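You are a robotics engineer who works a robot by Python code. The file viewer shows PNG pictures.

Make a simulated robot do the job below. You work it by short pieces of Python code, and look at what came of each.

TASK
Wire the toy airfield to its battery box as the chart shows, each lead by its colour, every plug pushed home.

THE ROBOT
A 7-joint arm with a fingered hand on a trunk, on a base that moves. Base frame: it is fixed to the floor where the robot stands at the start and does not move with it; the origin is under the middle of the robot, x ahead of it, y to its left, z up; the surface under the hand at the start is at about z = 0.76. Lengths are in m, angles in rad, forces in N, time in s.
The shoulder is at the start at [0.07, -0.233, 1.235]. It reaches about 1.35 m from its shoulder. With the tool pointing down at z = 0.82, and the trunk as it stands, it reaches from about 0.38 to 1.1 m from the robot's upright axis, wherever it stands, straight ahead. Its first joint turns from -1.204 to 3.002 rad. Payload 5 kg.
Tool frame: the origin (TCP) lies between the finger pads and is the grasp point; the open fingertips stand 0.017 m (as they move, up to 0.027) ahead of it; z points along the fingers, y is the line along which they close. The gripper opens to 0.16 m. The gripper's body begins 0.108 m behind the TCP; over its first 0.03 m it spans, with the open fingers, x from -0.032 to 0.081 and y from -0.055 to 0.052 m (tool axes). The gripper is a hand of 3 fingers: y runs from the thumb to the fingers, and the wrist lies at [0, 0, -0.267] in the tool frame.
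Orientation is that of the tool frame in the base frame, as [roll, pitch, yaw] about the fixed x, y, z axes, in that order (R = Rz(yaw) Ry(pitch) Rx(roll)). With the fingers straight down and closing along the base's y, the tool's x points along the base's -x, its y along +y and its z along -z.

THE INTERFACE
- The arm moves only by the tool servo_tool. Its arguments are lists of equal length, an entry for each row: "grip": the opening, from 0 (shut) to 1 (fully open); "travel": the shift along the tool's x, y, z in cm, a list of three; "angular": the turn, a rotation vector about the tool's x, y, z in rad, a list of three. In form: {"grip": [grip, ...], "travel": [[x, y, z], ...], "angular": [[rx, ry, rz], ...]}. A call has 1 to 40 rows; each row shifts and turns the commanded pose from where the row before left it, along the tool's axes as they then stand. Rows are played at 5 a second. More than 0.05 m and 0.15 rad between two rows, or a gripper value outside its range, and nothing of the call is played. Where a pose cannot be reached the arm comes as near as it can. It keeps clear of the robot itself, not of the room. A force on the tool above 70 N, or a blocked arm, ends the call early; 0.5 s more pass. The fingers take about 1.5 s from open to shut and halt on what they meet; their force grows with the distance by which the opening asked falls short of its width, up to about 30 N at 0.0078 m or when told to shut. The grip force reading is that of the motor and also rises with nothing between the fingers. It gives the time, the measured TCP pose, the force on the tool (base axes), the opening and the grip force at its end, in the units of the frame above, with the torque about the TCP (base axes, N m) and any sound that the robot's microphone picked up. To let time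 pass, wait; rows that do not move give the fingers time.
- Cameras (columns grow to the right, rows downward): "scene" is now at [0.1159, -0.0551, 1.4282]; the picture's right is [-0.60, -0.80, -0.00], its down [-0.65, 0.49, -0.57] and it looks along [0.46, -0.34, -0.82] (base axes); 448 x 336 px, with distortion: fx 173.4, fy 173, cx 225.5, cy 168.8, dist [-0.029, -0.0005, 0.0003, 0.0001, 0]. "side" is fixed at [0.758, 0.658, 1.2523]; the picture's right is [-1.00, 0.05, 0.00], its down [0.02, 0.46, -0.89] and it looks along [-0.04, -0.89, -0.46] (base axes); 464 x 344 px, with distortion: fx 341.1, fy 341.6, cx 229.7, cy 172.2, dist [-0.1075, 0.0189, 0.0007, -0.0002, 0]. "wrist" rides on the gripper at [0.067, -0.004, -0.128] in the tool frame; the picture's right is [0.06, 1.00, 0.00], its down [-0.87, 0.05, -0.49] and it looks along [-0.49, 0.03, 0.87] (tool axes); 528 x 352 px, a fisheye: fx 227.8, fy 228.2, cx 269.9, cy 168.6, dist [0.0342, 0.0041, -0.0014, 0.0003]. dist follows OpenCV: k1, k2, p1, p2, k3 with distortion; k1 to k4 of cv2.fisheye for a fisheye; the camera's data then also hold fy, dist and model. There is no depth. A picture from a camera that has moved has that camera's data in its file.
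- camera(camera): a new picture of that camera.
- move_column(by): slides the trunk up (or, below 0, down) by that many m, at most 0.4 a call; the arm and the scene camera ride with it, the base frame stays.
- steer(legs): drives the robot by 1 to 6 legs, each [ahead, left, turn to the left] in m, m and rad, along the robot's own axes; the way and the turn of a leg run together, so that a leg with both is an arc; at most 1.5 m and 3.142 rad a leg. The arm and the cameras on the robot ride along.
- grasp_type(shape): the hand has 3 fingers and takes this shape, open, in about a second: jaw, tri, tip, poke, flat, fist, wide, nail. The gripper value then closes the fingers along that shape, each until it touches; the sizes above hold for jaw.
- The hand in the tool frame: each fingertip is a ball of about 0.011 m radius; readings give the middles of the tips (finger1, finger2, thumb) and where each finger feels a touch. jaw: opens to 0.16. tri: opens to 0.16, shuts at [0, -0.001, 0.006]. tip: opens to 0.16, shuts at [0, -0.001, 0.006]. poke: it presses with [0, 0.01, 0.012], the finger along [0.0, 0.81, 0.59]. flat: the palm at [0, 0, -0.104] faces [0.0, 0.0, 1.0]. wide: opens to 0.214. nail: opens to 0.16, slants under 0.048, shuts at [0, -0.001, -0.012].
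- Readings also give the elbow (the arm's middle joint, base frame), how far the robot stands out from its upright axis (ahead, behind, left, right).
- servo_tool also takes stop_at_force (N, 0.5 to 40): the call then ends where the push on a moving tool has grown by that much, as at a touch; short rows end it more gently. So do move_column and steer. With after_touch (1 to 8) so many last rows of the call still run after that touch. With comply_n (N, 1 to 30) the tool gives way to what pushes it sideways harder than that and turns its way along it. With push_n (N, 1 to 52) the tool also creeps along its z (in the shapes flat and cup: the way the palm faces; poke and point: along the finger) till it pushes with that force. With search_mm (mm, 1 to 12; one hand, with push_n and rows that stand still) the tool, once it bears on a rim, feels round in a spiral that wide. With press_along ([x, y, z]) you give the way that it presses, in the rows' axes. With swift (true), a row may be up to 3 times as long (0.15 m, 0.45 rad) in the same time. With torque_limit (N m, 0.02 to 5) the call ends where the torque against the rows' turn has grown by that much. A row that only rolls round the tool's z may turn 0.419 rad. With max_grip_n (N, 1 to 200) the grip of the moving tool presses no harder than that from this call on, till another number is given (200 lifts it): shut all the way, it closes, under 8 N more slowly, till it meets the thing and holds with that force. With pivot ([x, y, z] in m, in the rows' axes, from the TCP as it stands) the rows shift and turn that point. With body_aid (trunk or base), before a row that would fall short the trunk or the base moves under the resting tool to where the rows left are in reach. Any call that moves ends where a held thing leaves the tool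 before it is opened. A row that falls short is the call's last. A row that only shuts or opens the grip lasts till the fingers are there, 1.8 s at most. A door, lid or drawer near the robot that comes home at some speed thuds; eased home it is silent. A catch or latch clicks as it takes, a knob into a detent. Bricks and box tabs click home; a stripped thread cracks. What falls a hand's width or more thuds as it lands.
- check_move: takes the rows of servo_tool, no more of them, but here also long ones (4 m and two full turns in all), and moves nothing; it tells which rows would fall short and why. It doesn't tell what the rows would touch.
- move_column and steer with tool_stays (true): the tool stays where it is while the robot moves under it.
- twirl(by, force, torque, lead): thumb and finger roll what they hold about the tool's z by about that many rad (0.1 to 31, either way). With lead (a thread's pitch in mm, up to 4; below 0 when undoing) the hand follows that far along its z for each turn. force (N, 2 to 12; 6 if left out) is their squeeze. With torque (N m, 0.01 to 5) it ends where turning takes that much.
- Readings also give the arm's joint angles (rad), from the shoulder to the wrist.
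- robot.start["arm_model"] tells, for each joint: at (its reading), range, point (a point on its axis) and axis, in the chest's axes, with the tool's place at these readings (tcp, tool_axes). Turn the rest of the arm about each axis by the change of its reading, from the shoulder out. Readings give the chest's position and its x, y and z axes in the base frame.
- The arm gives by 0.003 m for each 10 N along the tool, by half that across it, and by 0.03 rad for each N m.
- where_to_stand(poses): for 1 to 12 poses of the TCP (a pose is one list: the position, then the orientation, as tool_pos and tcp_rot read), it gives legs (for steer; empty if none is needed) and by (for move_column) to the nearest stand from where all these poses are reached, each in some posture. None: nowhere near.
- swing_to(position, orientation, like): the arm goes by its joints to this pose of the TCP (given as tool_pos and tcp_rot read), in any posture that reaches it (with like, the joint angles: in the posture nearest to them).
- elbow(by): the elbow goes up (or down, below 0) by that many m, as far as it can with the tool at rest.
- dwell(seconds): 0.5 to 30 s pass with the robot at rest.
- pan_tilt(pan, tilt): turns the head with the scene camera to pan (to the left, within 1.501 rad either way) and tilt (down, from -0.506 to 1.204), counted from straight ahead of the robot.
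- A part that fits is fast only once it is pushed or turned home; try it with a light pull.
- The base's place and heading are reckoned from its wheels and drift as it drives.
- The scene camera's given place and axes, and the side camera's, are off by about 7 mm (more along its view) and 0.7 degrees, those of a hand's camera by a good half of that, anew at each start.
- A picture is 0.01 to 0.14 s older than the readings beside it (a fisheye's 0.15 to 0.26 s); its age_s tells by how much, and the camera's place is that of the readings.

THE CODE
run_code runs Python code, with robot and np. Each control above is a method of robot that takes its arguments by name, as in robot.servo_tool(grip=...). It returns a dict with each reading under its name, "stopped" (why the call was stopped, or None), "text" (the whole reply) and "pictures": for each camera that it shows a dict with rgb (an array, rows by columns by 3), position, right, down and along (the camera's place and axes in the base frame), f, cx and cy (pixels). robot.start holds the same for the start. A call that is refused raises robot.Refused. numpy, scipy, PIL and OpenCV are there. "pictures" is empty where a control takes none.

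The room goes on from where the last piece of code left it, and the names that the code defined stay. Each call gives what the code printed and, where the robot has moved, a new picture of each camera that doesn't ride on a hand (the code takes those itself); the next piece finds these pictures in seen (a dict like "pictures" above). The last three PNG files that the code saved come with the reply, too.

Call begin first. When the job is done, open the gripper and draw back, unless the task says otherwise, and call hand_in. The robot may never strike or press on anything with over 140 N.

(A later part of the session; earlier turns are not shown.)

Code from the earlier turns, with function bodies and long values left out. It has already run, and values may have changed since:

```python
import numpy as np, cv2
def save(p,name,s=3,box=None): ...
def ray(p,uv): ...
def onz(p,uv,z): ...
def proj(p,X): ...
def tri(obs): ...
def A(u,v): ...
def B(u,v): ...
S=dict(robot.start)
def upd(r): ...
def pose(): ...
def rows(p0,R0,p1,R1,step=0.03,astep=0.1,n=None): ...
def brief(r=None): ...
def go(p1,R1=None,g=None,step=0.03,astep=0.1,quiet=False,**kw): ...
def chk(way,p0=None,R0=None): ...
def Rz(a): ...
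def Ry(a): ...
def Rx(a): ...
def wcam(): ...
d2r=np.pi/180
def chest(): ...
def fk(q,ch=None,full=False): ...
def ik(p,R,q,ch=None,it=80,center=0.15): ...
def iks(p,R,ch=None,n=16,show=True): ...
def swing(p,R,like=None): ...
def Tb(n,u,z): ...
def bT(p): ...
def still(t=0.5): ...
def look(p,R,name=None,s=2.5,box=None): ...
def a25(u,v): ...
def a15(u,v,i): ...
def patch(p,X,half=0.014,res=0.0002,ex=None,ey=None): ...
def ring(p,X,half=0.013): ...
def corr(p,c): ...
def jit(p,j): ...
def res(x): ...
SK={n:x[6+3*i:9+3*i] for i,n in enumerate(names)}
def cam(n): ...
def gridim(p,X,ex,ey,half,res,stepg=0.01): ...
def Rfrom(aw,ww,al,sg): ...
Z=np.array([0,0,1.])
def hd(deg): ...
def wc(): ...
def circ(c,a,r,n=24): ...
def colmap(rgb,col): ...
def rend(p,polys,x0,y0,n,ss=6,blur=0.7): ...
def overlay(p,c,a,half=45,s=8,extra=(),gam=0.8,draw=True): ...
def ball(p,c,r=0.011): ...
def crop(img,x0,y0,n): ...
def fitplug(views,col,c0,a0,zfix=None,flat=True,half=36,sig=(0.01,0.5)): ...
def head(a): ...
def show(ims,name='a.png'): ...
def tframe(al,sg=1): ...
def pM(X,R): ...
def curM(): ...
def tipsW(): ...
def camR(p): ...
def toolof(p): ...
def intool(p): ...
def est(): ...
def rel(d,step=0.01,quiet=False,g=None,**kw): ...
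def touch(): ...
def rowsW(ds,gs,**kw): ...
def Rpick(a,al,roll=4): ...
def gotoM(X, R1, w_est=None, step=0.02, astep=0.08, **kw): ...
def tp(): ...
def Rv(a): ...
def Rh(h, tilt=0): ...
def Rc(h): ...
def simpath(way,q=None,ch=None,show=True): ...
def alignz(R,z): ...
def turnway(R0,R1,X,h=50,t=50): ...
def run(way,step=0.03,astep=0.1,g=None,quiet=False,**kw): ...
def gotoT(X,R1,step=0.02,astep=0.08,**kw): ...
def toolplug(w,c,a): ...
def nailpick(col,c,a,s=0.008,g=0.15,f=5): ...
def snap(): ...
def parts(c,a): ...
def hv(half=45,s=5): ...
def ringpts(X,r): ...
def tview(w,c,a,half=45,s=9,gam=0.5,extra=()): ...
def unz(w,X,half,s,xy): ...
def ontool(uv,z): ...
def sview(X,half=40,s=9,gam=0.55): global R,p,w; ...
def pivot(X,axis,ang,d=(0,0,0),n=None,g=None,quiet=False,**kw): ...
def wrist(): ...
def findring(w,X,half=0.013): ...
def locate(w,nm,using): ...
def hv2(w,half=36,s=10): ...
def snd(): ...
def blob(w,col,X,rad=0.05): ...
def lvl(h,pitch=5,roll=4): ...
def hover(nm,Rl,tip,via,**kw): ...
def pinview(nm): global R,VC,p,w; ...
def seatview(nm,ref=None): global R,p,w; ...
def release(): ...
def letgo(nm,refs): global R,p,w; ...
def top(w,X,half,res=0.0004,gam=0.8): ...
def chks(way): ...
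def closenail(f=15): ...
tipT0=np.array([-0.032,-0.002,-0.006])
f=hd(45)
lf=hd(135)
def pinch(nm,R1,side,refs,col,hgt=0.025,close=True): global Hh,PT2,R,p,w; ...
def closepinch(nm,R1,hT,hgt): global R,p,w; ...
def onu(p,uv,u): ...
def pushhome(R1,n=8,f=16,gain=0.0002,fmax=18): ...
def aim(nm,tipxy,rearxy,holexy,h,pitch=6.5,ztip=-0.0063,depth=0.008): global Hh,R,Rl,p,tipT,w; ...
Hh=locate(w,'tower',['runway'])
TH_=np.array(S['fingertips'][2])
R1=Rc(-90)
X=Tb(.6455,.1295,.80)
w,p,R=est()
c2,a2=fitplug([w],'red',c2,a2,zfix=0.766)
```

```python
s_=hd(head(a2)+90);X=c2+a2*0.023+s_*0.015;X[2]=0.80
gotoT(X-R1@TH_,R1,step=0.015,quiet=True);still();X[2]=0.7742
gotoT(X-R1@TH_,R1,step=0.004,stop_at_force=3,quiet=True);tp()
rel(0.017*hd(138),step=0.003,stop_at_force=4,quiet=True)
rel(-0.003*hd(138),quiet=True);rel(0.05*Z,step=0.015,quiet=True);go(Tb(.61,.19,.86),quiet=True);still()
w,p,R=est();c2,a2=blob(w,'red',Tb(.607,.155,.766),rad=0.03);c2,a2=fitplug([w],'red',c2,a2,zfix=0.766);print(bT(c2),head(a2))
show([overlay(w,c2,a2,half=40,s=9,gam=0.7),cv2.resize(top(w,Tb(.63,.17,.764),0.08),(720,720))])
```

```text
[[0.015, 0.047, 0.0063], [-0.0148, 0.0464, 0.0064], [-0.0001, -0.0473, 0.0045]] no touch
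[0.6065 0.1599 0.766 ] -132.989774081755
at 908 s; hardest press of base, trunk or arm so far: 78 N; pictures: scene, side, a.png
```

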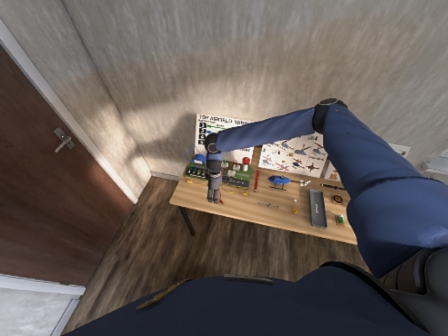

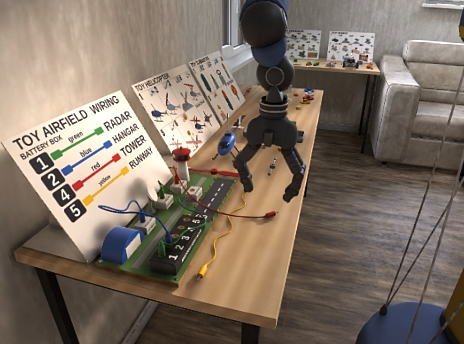

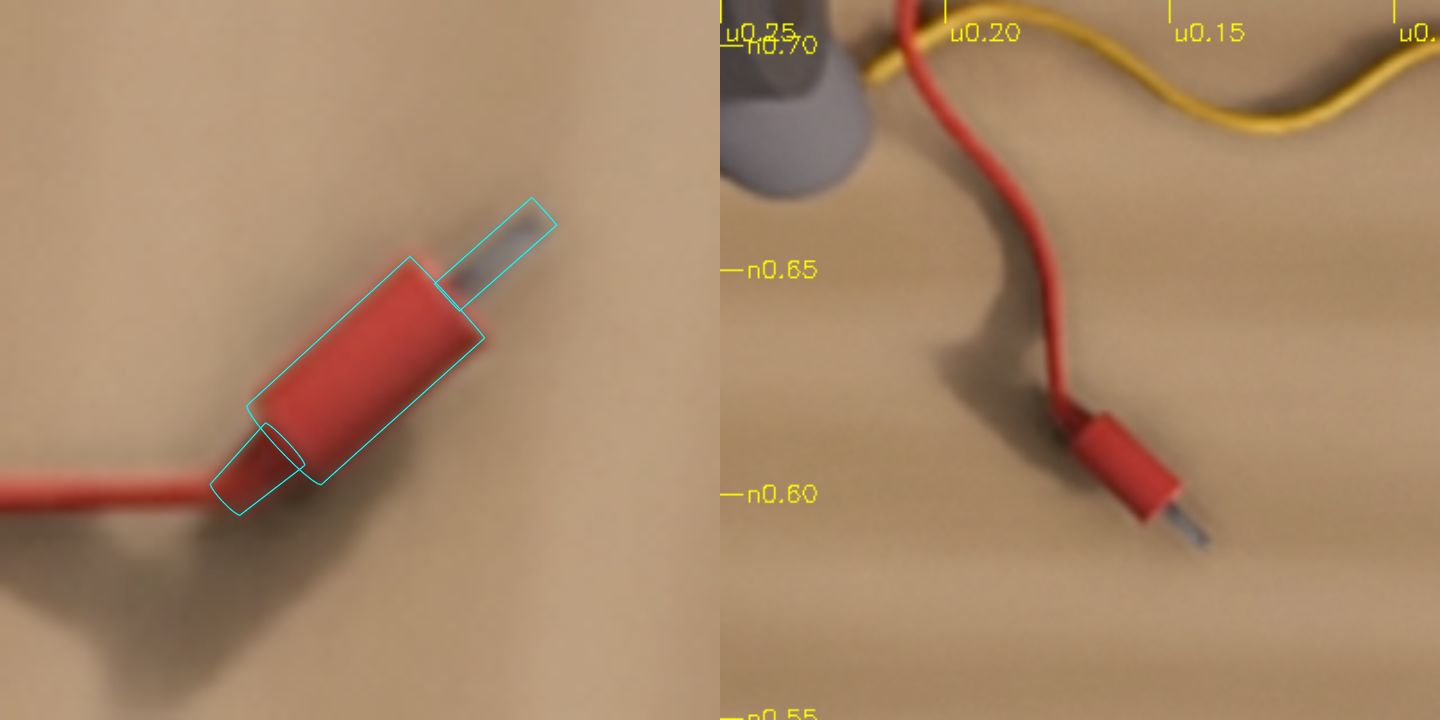

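```python
go(Tb(.60,.22,.93),g=0.2,quiet=True);go(Tb(.58,.26,.95),quiet=True)
swing(Tb(.58,.26,.92),Rh(25,60),like=[0.33,0.32,-1.1,1.97,0.62,-1.56,2.0])
upd(robot.grasp_type(shape='nail'))
rowsW([[0,0,0]]*6,[0.16]*6,max_grip_n=15)
R1=Rv(a2);Rl=lvl(45,5,6)
X=c2-a2*0.008;X[2]=0.80
way=[(X+0.05*Z,R1),(X,R1),(X-0.041*Z,R1),(X+0.02*Z,R1),(Tb(.69,.28,.875),Rl),(SK['s4']+0.03*Z-Rl@tipT0,Rl),(SK['s4']-0.008*Z-Rl@tipT0,Rl)]
ck=chks(way);print(ck);assert 'every row' in ck[1]
run([(X+0.05*Z,R1),(X,R1)],step=0.025);still()
w,p,R=est();c2,a2=blob(w,'red',c2,rad=0.025);c2,a2=fitplug([w],'red',c2,a2,zfix=0.766);print(bT(c2),head(a2))
c2,a2,i1=nailpick('red',c2,a2,s=0.0078)
show([i1]);save(cam('side'),'b.png',5,(110,150,350,330))
```

```text
t 916.4 pos [0.633  0.0474 0.9198] rot [-3.139 -0.525  0.092] F [-0.5, 0.1, 0.1] T [0.0, -0.02, 0.0] op 0.0317 gf 0.2 stop None
[0.374, 0.361, -1.119, 2.051, 0.606, -1.63, 2.037] [0.2799, -0.4031, 1.0192]
t 920.9 pos [0.633  0.0474 0.92  ] rot [-3.141 -0.525  0.092] F [-0.5, -0.1, -0.3] T [-0.03, 0.01, -0.01] op 0.0258 gf 0.1 stop None
(14, 'every row is in reach')
t 923.4 pos [ 0.6323 -0.0558  0.7996] rot [-3.141  0.008  0.464] F [-0.5, 0.5, -0.4] T [-0.02, 0.0, 0.01] op 0.0258 gf 0.0 stop None
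[0.136, 0.091, -0.511, 1.772, 0.482, -1.887, 1.143] [ 0.26 -0.19  0.96]
[0.6078 0.1584 0.766 ] -132.93468819827197
plug [0.6095 0.16   0.766 ] -132.86935448938422 (array([-0.007 , -0.0014,  0.0092]), array([-1.    , -0.0007, -0.0024]))
plug [0.6067 0.1588 0.766 ] -132.9412361510007 (array([-0.009 , -0.0013,  0.0003]), array([-1.    , -0.0032, -0.0024]))
t 929.0 pos [ 0.6327 -0.0573  0.7595] rot [3.141 0.002 0.473] F [0.3, -0.1, -0.1] T [-0.02, 0.0, 0.01] op 0.0251 gf 0.2 stop None
[[0.0153, 0.0227, -0.012], [-0.0149, 0.0229, -0.0121], [-0.0004, -0.0239, -0.0132]] no touch
at 929 s; hardest press of base, trunk or arm so far: 78 N; pictures: scene, side, a.png, b.png
```

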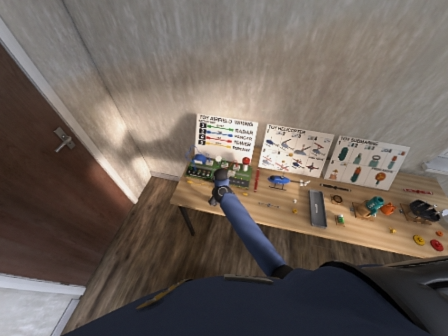

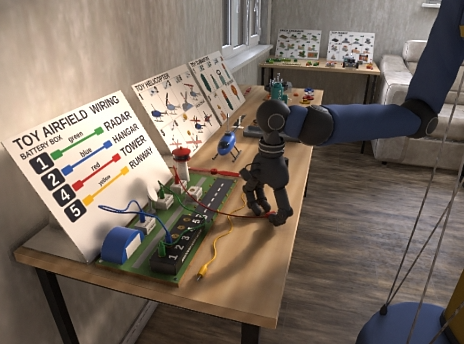

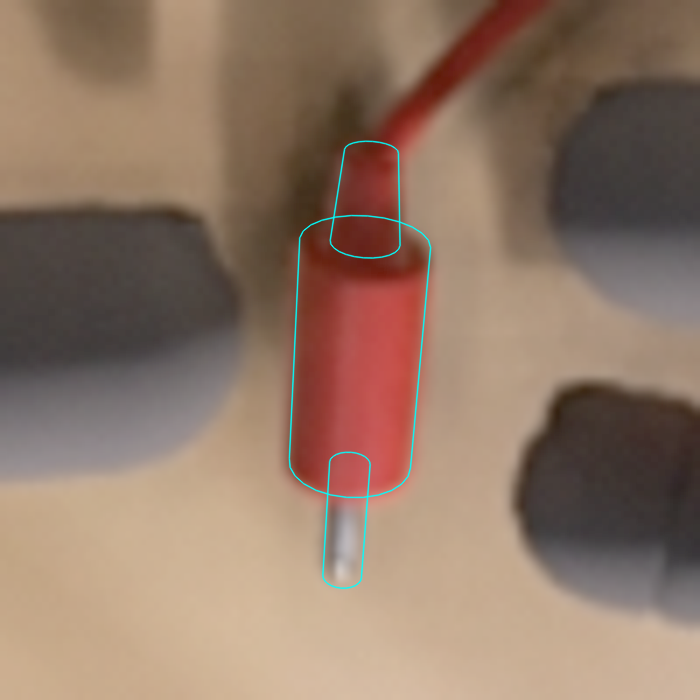

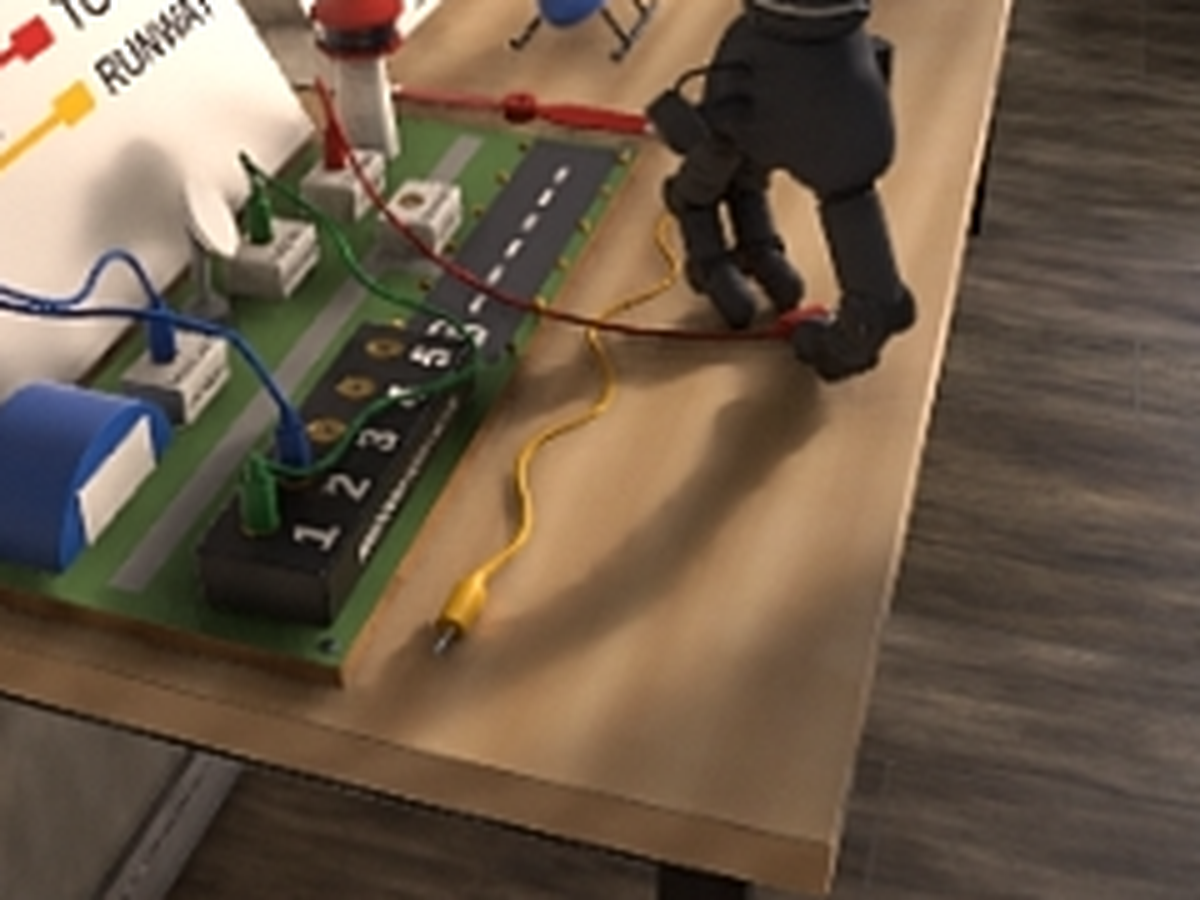

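```python
rel(0.0005*a2,quiet=True)
ims=closenail(15);show(ims)
```

```text
t 931.1 pos [ 0.6338 -0.0565  0.7575] rot [3.139 0.    0.473] F [-0.8, -0.9, 3.8] T [-0.03, 0.02, 0.02] op 0.0239 gf 0.0 stop None
[[0.0151, 0.0225, -0.0127], [-0.0147, 0.0223, -0.0118], [-0.0004, -0.0239, -0.0132]] [[0.0143, 0.017, -0.0004], [-0.0155, 0.017, -0.0012], [-0.001, -0.0239, -0.0013]]
t 933.0 pos [ 0.6328 -0.0566  0.7584] rot [3.139 0.    0.473] F [0.4, 0.2, 3.3] T [-0.01, -0.01, -0.02] op 0.0046 gf 15.6 stop None
[[0.0154, 0.0096, -0.0125], [-0.0149, 0.0113, -0.0126], [0.0005, -0.0148, -0.0143]] [[0.0109, 0.0032, -0.009], [-0.0135, 0.0052, -0.0093], [-0.002, -0.0075, -0.0112]]
t 933.9 pos [ 0.6331 -0.0564  0.769 ] rot [3.139 0.    0.473] F [0.2, -0.9, 0.3] T [-0.01, 0.0, 0.04] op 0.0023 gf 10.2 stop None
[[0.0154, 0.0096, -0.0125], [-0.0149, 0.0116, -0.0106], [-0.0003, -0.0152, -0.0138]] [[0.0107, 0.0032, -0.008], [-0.0144, 0.0025, -0.0086], [-0.0009, -0.007, -0.0096]]
at 934 s; hardest press of base, trunk or arm so far: 78 N; pictures: scene, side, a.png
```

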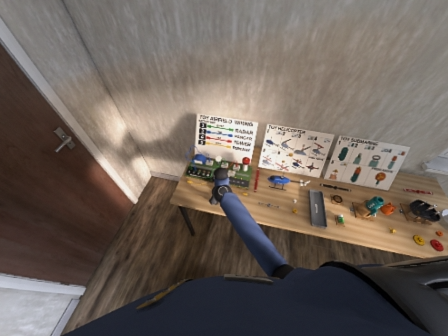

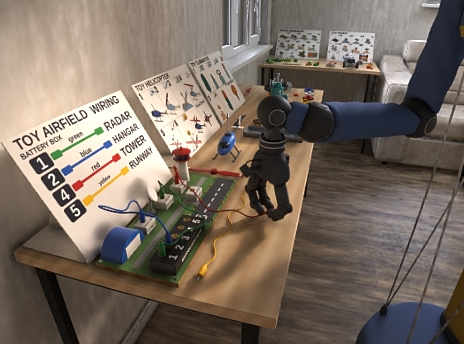

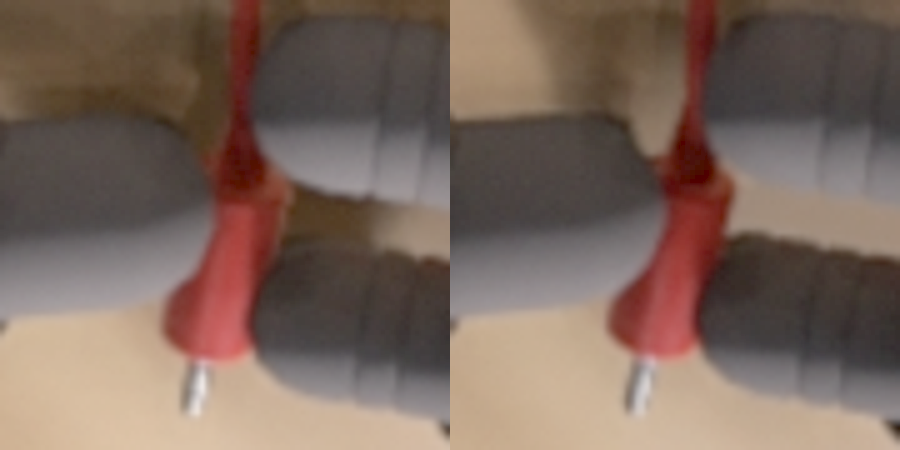

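```python
Rl=lvl(45,5,6)
via=[(pose()[0]+0.05*Z,pose()[1]),(Tb(.69,.27,.88),Rl)]
w=hover('s4',Rl,tipT0,via)
save(cam('side'),'c.png',7,(110,150,290,300))
```

```text
t 939.7 pos [0.8488 0.0386 0.8437] rot [ 2.265 -1.44   1.32 ] F [-0.6, 0.1, 0.5] T [-0.01, 0.02, 0.01] op 0.0021 gf 4.8 stop None
[0.01, -0.044, -0.206, 1.457, -0.227, 0.0, 1.405] [ 0.17 -0.15  0.95]
[[0.0154, 0.0096, -0.0125], [-0.0149, 0.0116, -0.0106], [-0.0003, -0.0152, -0.0138]] [[0.0102, 0.003, -0.0061], [-0.014, 0.0027, -0.0085], [-0.0019, -0.0066, -0.0079]]
wrist [0.5969 0.1382 0.8667]
at 940 s; hardest press of base, trunk or arm so far: 78 N; pictures: scene, side, a.png, c.png
```

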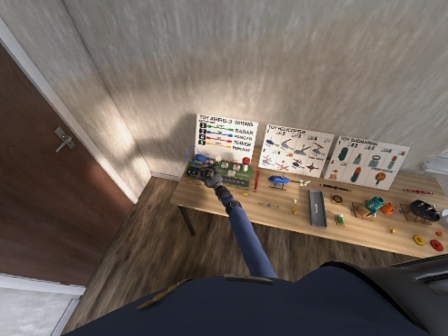

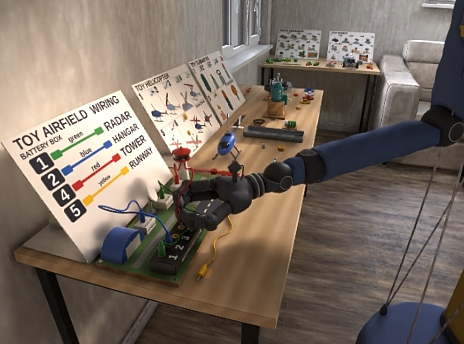

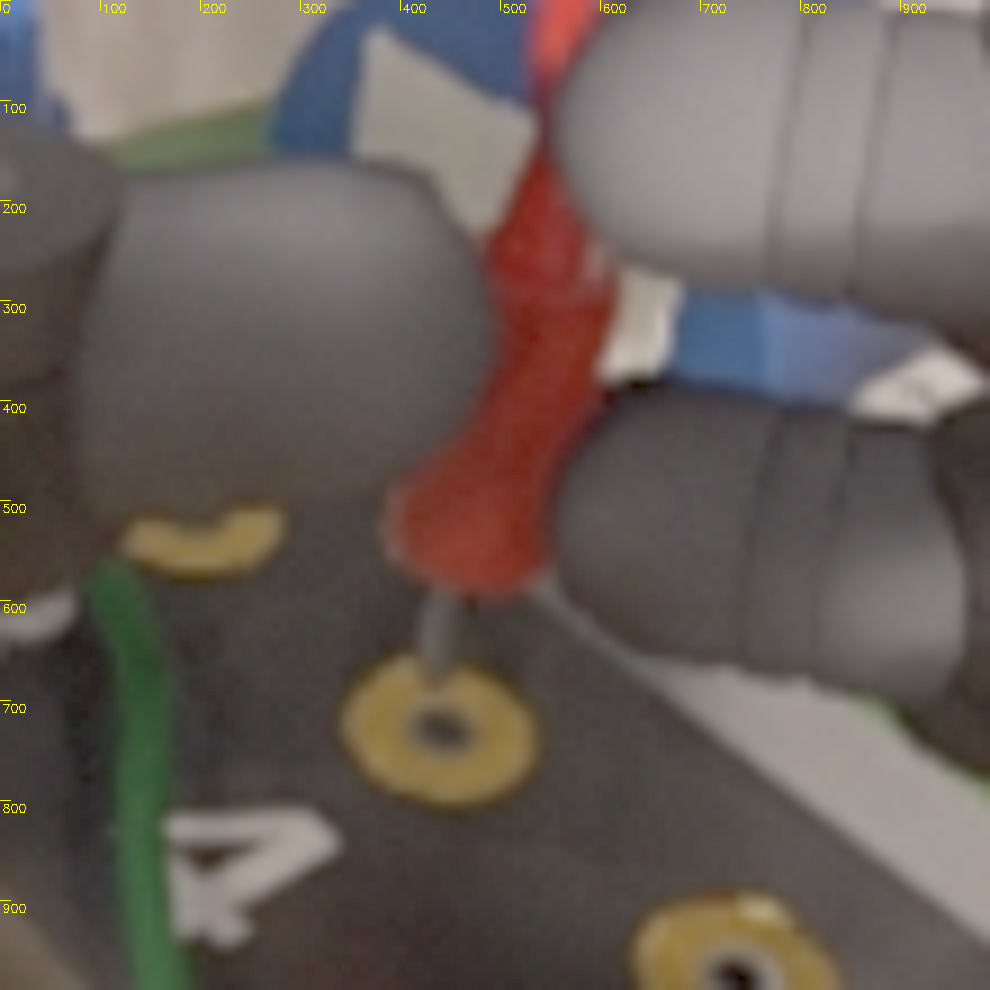

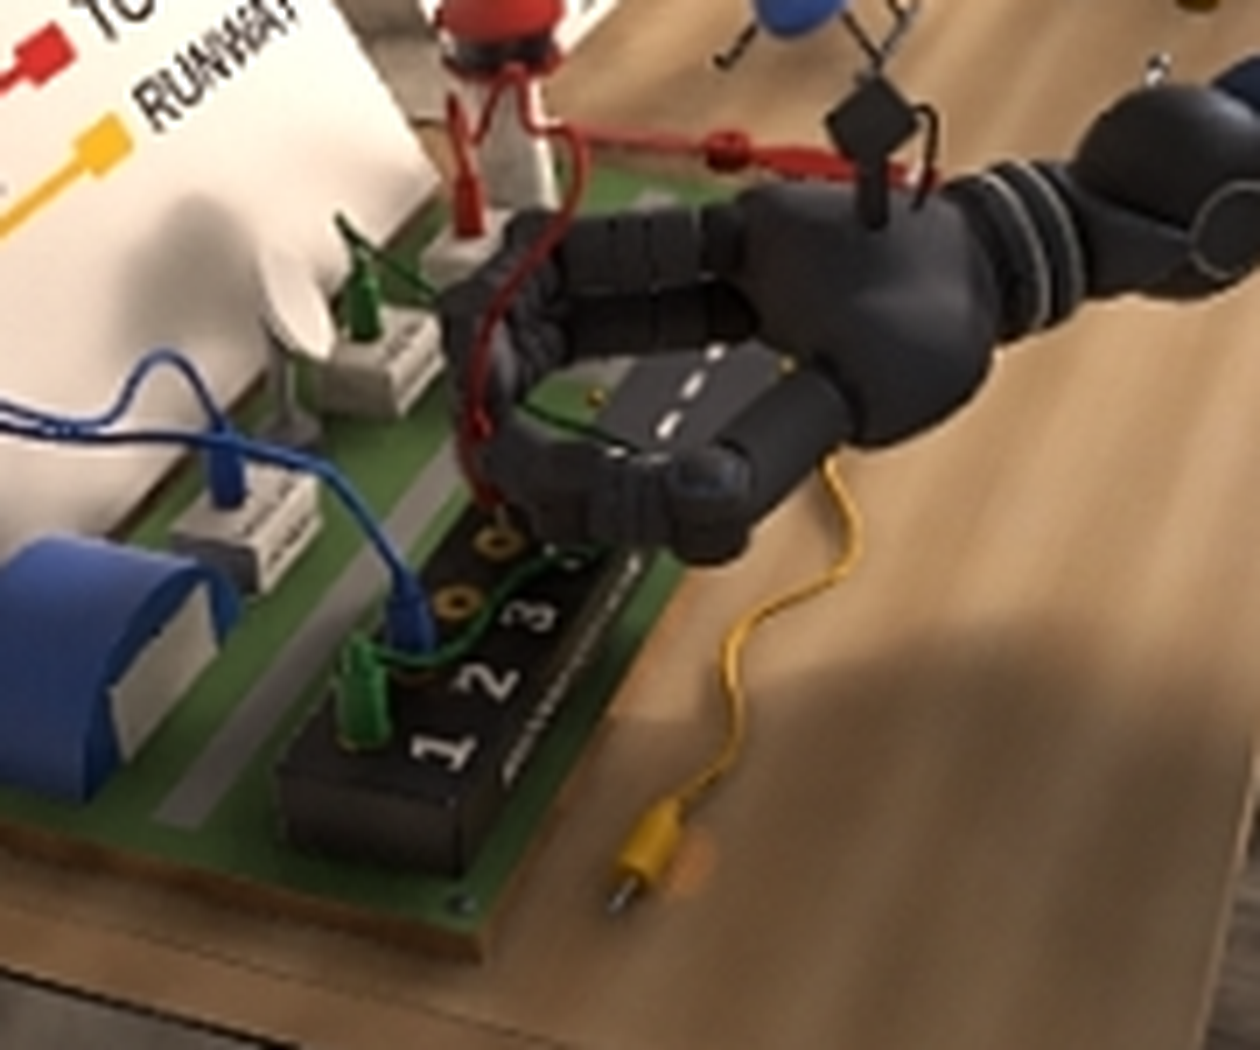

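```python
aim('s4',(432,680),(526,298),(440,730),45)
```

```text
tip [-0.0349 -0.0054 -0.0063] roll 9.12512794650246 hole off [-0.9959  0.0053  0.    ]
ring [2.8 0.4 0. ] 0.8356147 tip-hole f,lf,z -0.930412979030599 1.1681642515331647 6.657998550157473
t 944.5 pos [0.852  0.0429 0.8342] rot [ 2.192 -1.377  1.393] F [-0.3, -0.8, 1.5] T [-0.07, 0.03, 0.02] op 0.0024 gf 4.9 stop stopped in row 11: the force on the tool changed by as much as was asked; the commanded pose now lies on the row's line, as far along as the tool got
[[0.0148, 0.0096, -0.0112], [-0.0149, 0.0116, -0.0106], [-0.0003, -0.0152, -0.0138]] [[0.0104, 0.0029, -0.0043], [-0.0144, 0.0041, -0.0077], [-0.002, -0.0074, -0.0064]]
wrist [0.598  0.1445 0.8641]
tip-hole mm [-0.7317  0.823  -3.2381]
at 945 s; hardest press of base, trunk or arm so far: 78 N; pictures: scene, side, a.png
```

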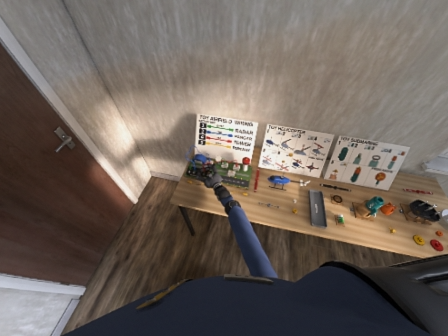

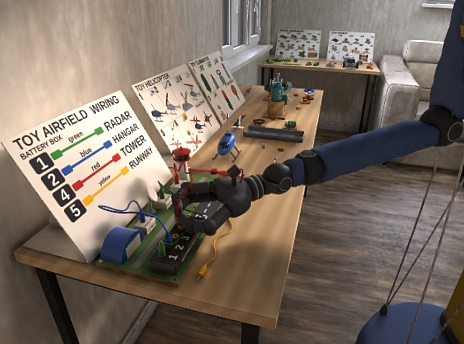

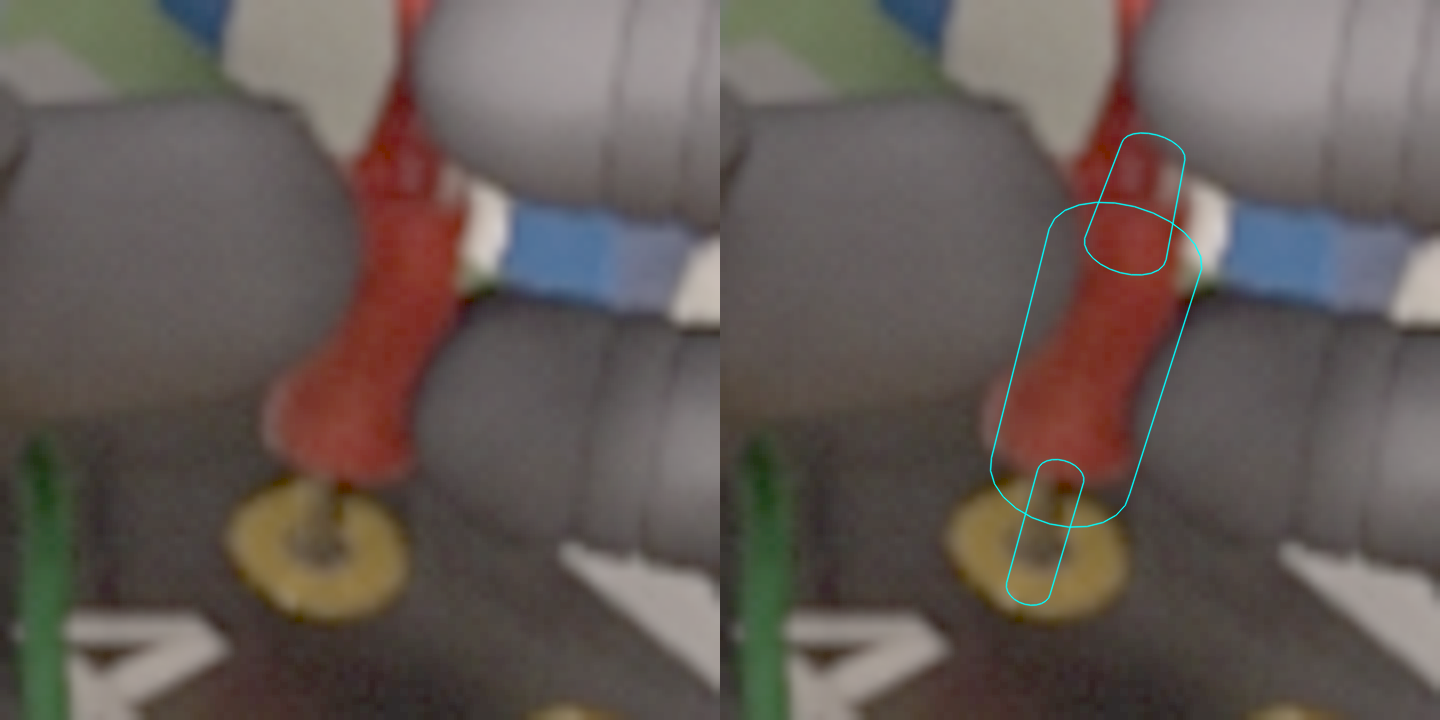

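```python
pivot(Hh-0.002*Z,lf,-1.0*d2r,d=-0.001*Z-0.0007*f,n=2)
rowsW([-0.001*Z-0.0006*f]*3+[[0,0,0]]*2,[0]*5);tp();F=np.array(S['mean force']);print(F@f,F@lf,F[2],bT(wrist()))
seatview('s4')
```

```text
t 945.4 pos [0.8499 0.0408 0.8337] rot [ 2.118 -1.384  1.465] F [-0.4, 0.0, 5.0] T [-0.02, 0.02, 0.02] op 0.0018 gf 8.8 stop None
t 946.5 pos [0.85   0.0404 0.8326] rot [ 2.107 -1.386  1.477] F [0.2, 0.4, 6.2] T [-0.02, 0.03, -0.02] op 0.0012 gf 15.2 stop None
[[0.0151, 0.0089, -0.0115], [-0.0147, 0.0115, -0.0112], [-0.0003, -0.0152, -0.0138]] [[0.01, 0.0034, -0.0051], [-0.0133, 0.0044, -0.008], [-0.0026, -0.007, -0.0051]]
0.822663919139391 0.5101216287771158 5.9 [0.5967 0.141  0.8577]
tip-hole mm [-2.5917  0.2514 -3.7608]
at 947 s; hardest press of base, trunk or arm so far: 78 N; pictures: scene, side, a.png
```

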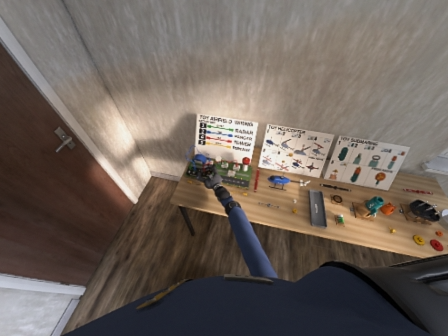

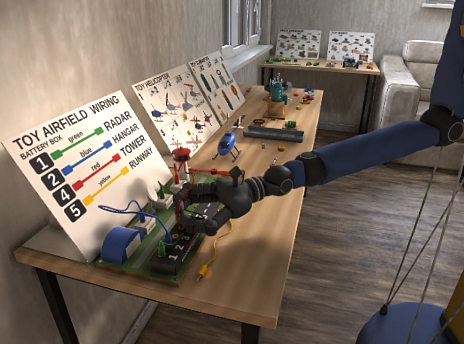

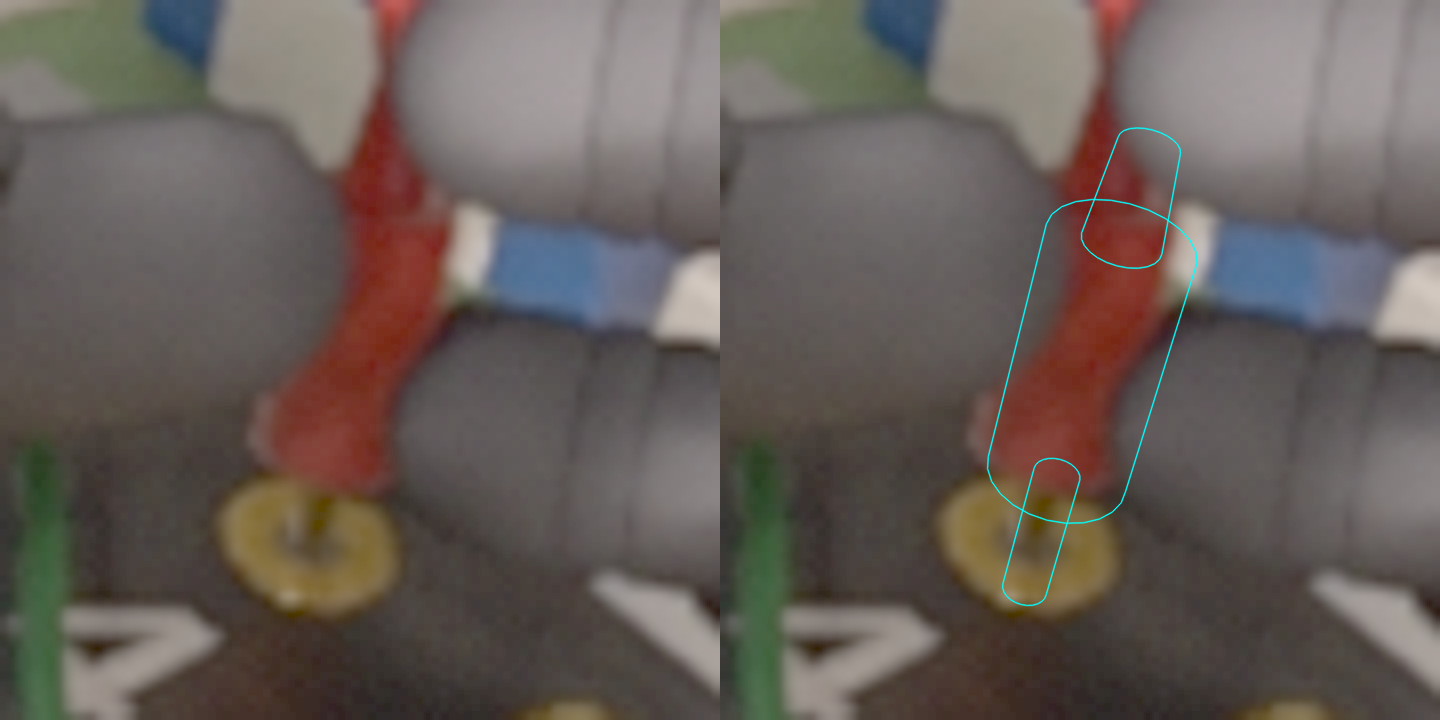

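```python
for k in range(2):
    rowsW([-0.0008*f-0.0006*Z-0.0004*lf]+[[0,0,0]]*2,[0]*3);F=np.array(S['mean force']);print(F@f,F@lf,F[2])
tp();print(bT(wrist()))
seatview('s4')
```

```text
t 947.2 pos [0.8496 0.0412 0.8322] rot [ 2.103 -1.388  1.481] F [-0.3, 1.7, 6.5] T [0.06, -0.01, -0.05] op 0.0006 gf 14.6 stop None
0.9645219902245712 0.8853232914439966 6.2
t 947.9 pos [0.8491 0.0406 0.8297] rot [ 2.104 -1.387  1.478] F [1.0, 1.2, 4.2] T [0.03, 0.03, -0.01] op 0.0006 gf 15.0 stop None
1.1727287520856975 1.6157683231303677 4.39
[[0.0151, 0.0089, -0.0115], [-0.0147, 0.0115, -0.0112], [-0.0003, -0.0152, -0.0138]] [[0.0099, 0.0037, -0.0049], [-0.0132, 0.0031, -0.0056], [-0.0028, -0.0072, -0.0047]]
[0.5954 0.1412 0.8545]
tip-hole mm [-3.1677 -2.2483 -5.254 ]
at 948 s; hardest press of base, trunk or arm so far: 78 N; pictures: scene, side, a.png
```

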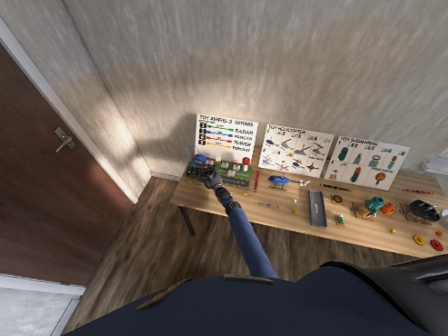

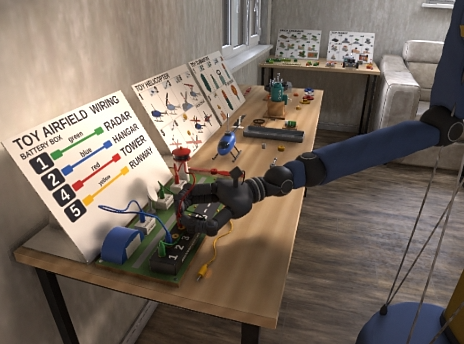

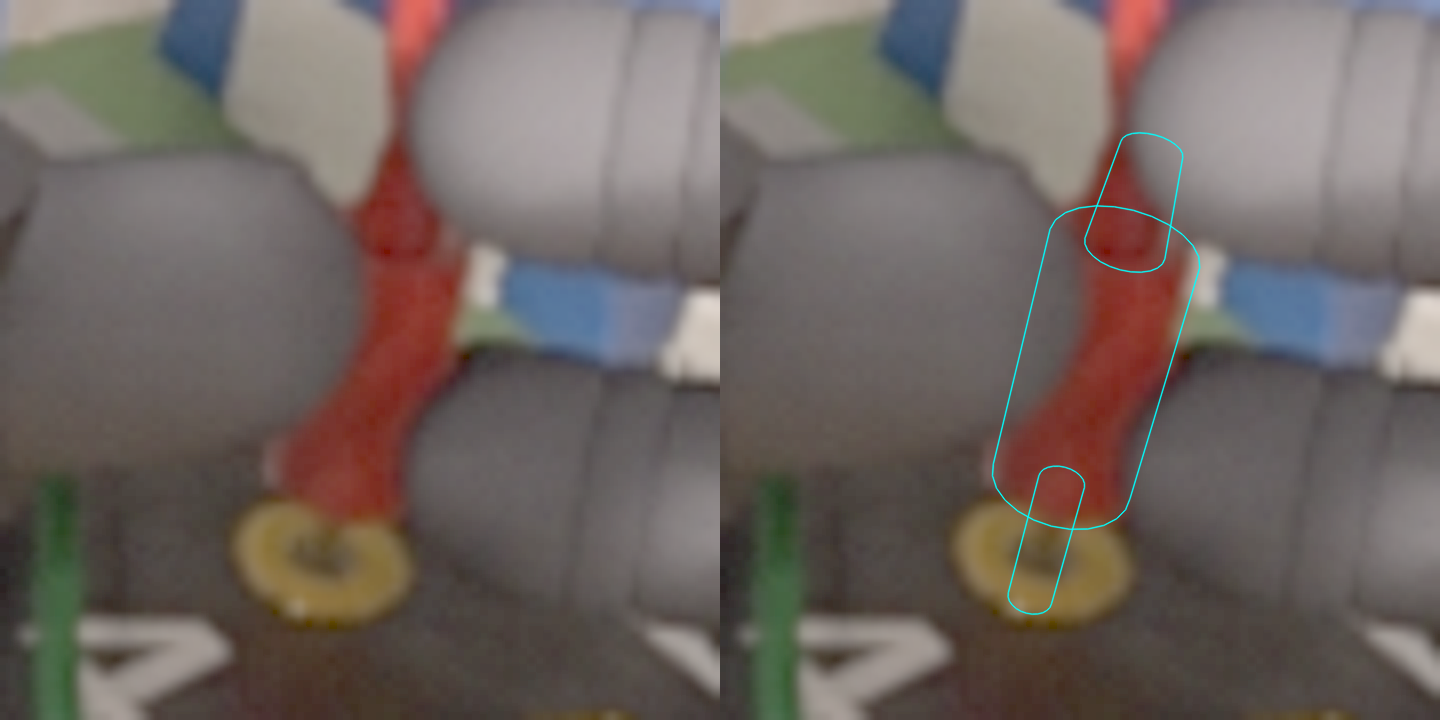

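```python
rowsW([-0.0006*Z+0.0003*lf]+[[0,0,0]]*1,[0]*2)
release();seatview('s4')
save(cam('side'),'c.png',7,(110,150,290,300));save(cam('wrist'),'b.png',2)
```

```text
t 948.4 pos [0.8492 0.0407 0.8295] rot [ 2.104 -1.387  1.479] F [0.1, 1.9, 4.3] T [0.06, 0.0, 0.0] op 0.0006 gf 14.9 stop None
t 951.6 pos [0.8487 0.0382 0.8294] rot [ 2.114 -1.386  1.467] F [0.3, 1.2, 0.5] T [0.01, 0.06, 0.01] op 0.0253 gf 0.1 stop None
[[0.0145, 0.0235, -0.0105], [-0.0144, 0.0235, -0.011], [-0.0005, -0.0251, -0.0127]] no touch
tip-hole mm [-2.575  -0.851  -6.4216]
at 952 s; hardest press of base, trunk or arm so far: 78 N; pictures: scene, side, a.png, c.png, b.png
```

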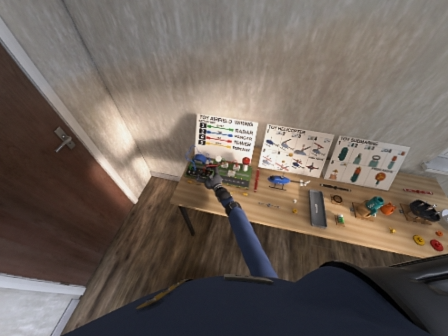

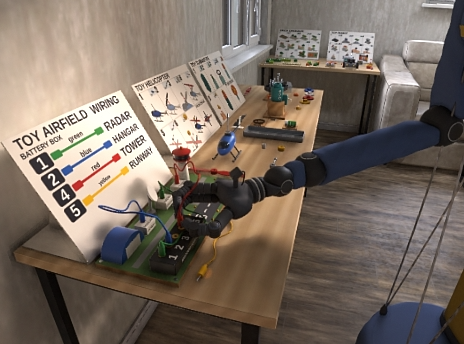

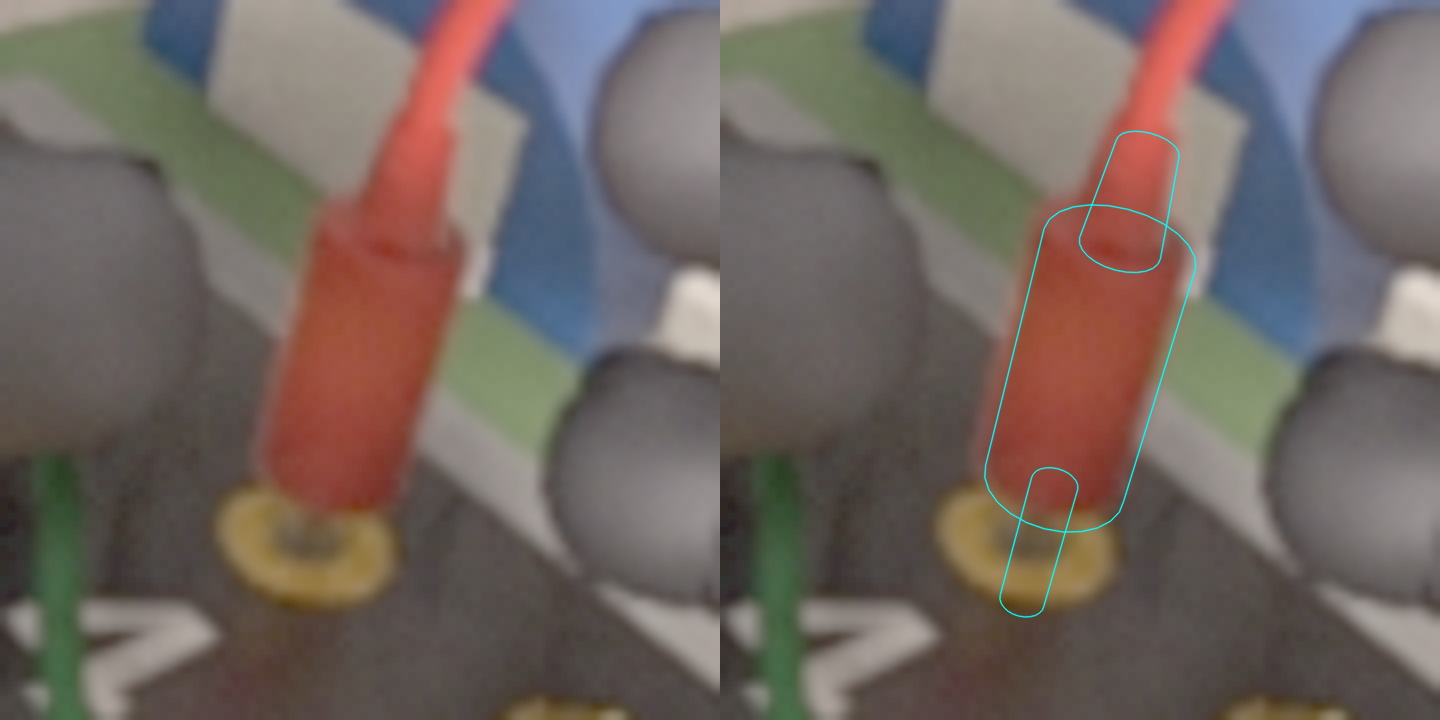

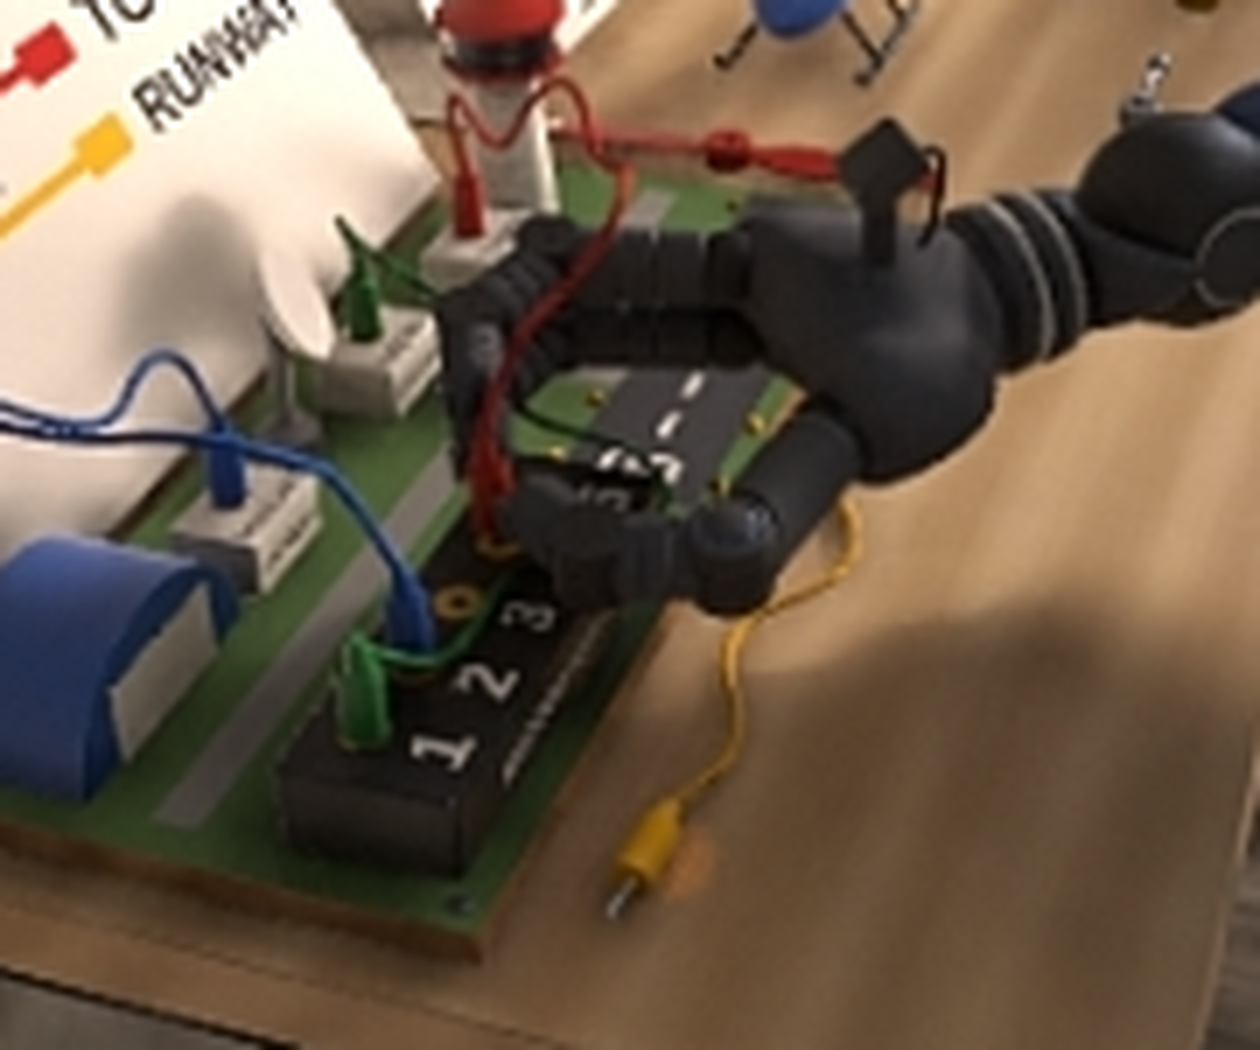

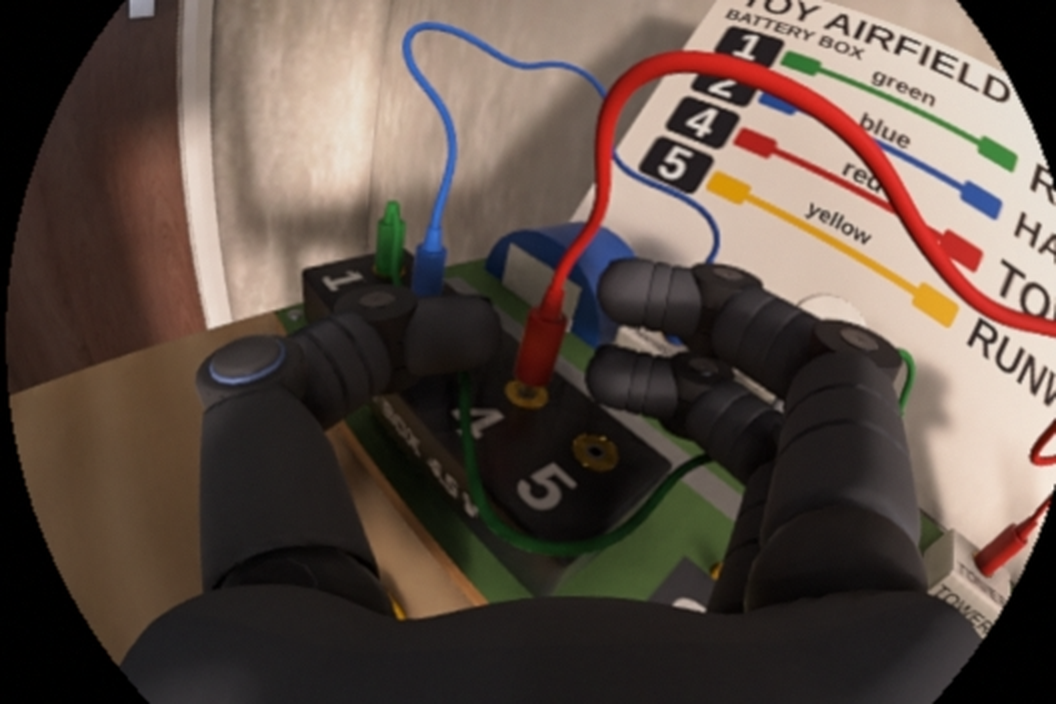

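```python
p0=pose()[0]
go(p0-0.02*f+0.006*Z,step=0.008,quiet=True);go(p0-0.11*f+0.012*Z,step=0.015,stop_at_force=6);still()
print(bT(pose()[0]),bT(wrist()))
w=cam('wrist');sd=cam('side')
save(sd,'c.png',7,(110,130,290,280));save(w,'b.png',2)
```

```text
t 956.6 pos [ 0.7498 -0.0078  0.8416] rot [ 2.116 -1.387  1.463] F [-0.3, -0.4, 0.7] T [-0.05, 0.0, 0.01] op 0.0253 gf 0.0 stop None
[0.7076 0.2494 0.8415] [0.5192 0.062  0.8668]
at 957 s; hardest press of base, trunk or arm so far: 78 N; pictures: scene, side, c.png, b.png
```

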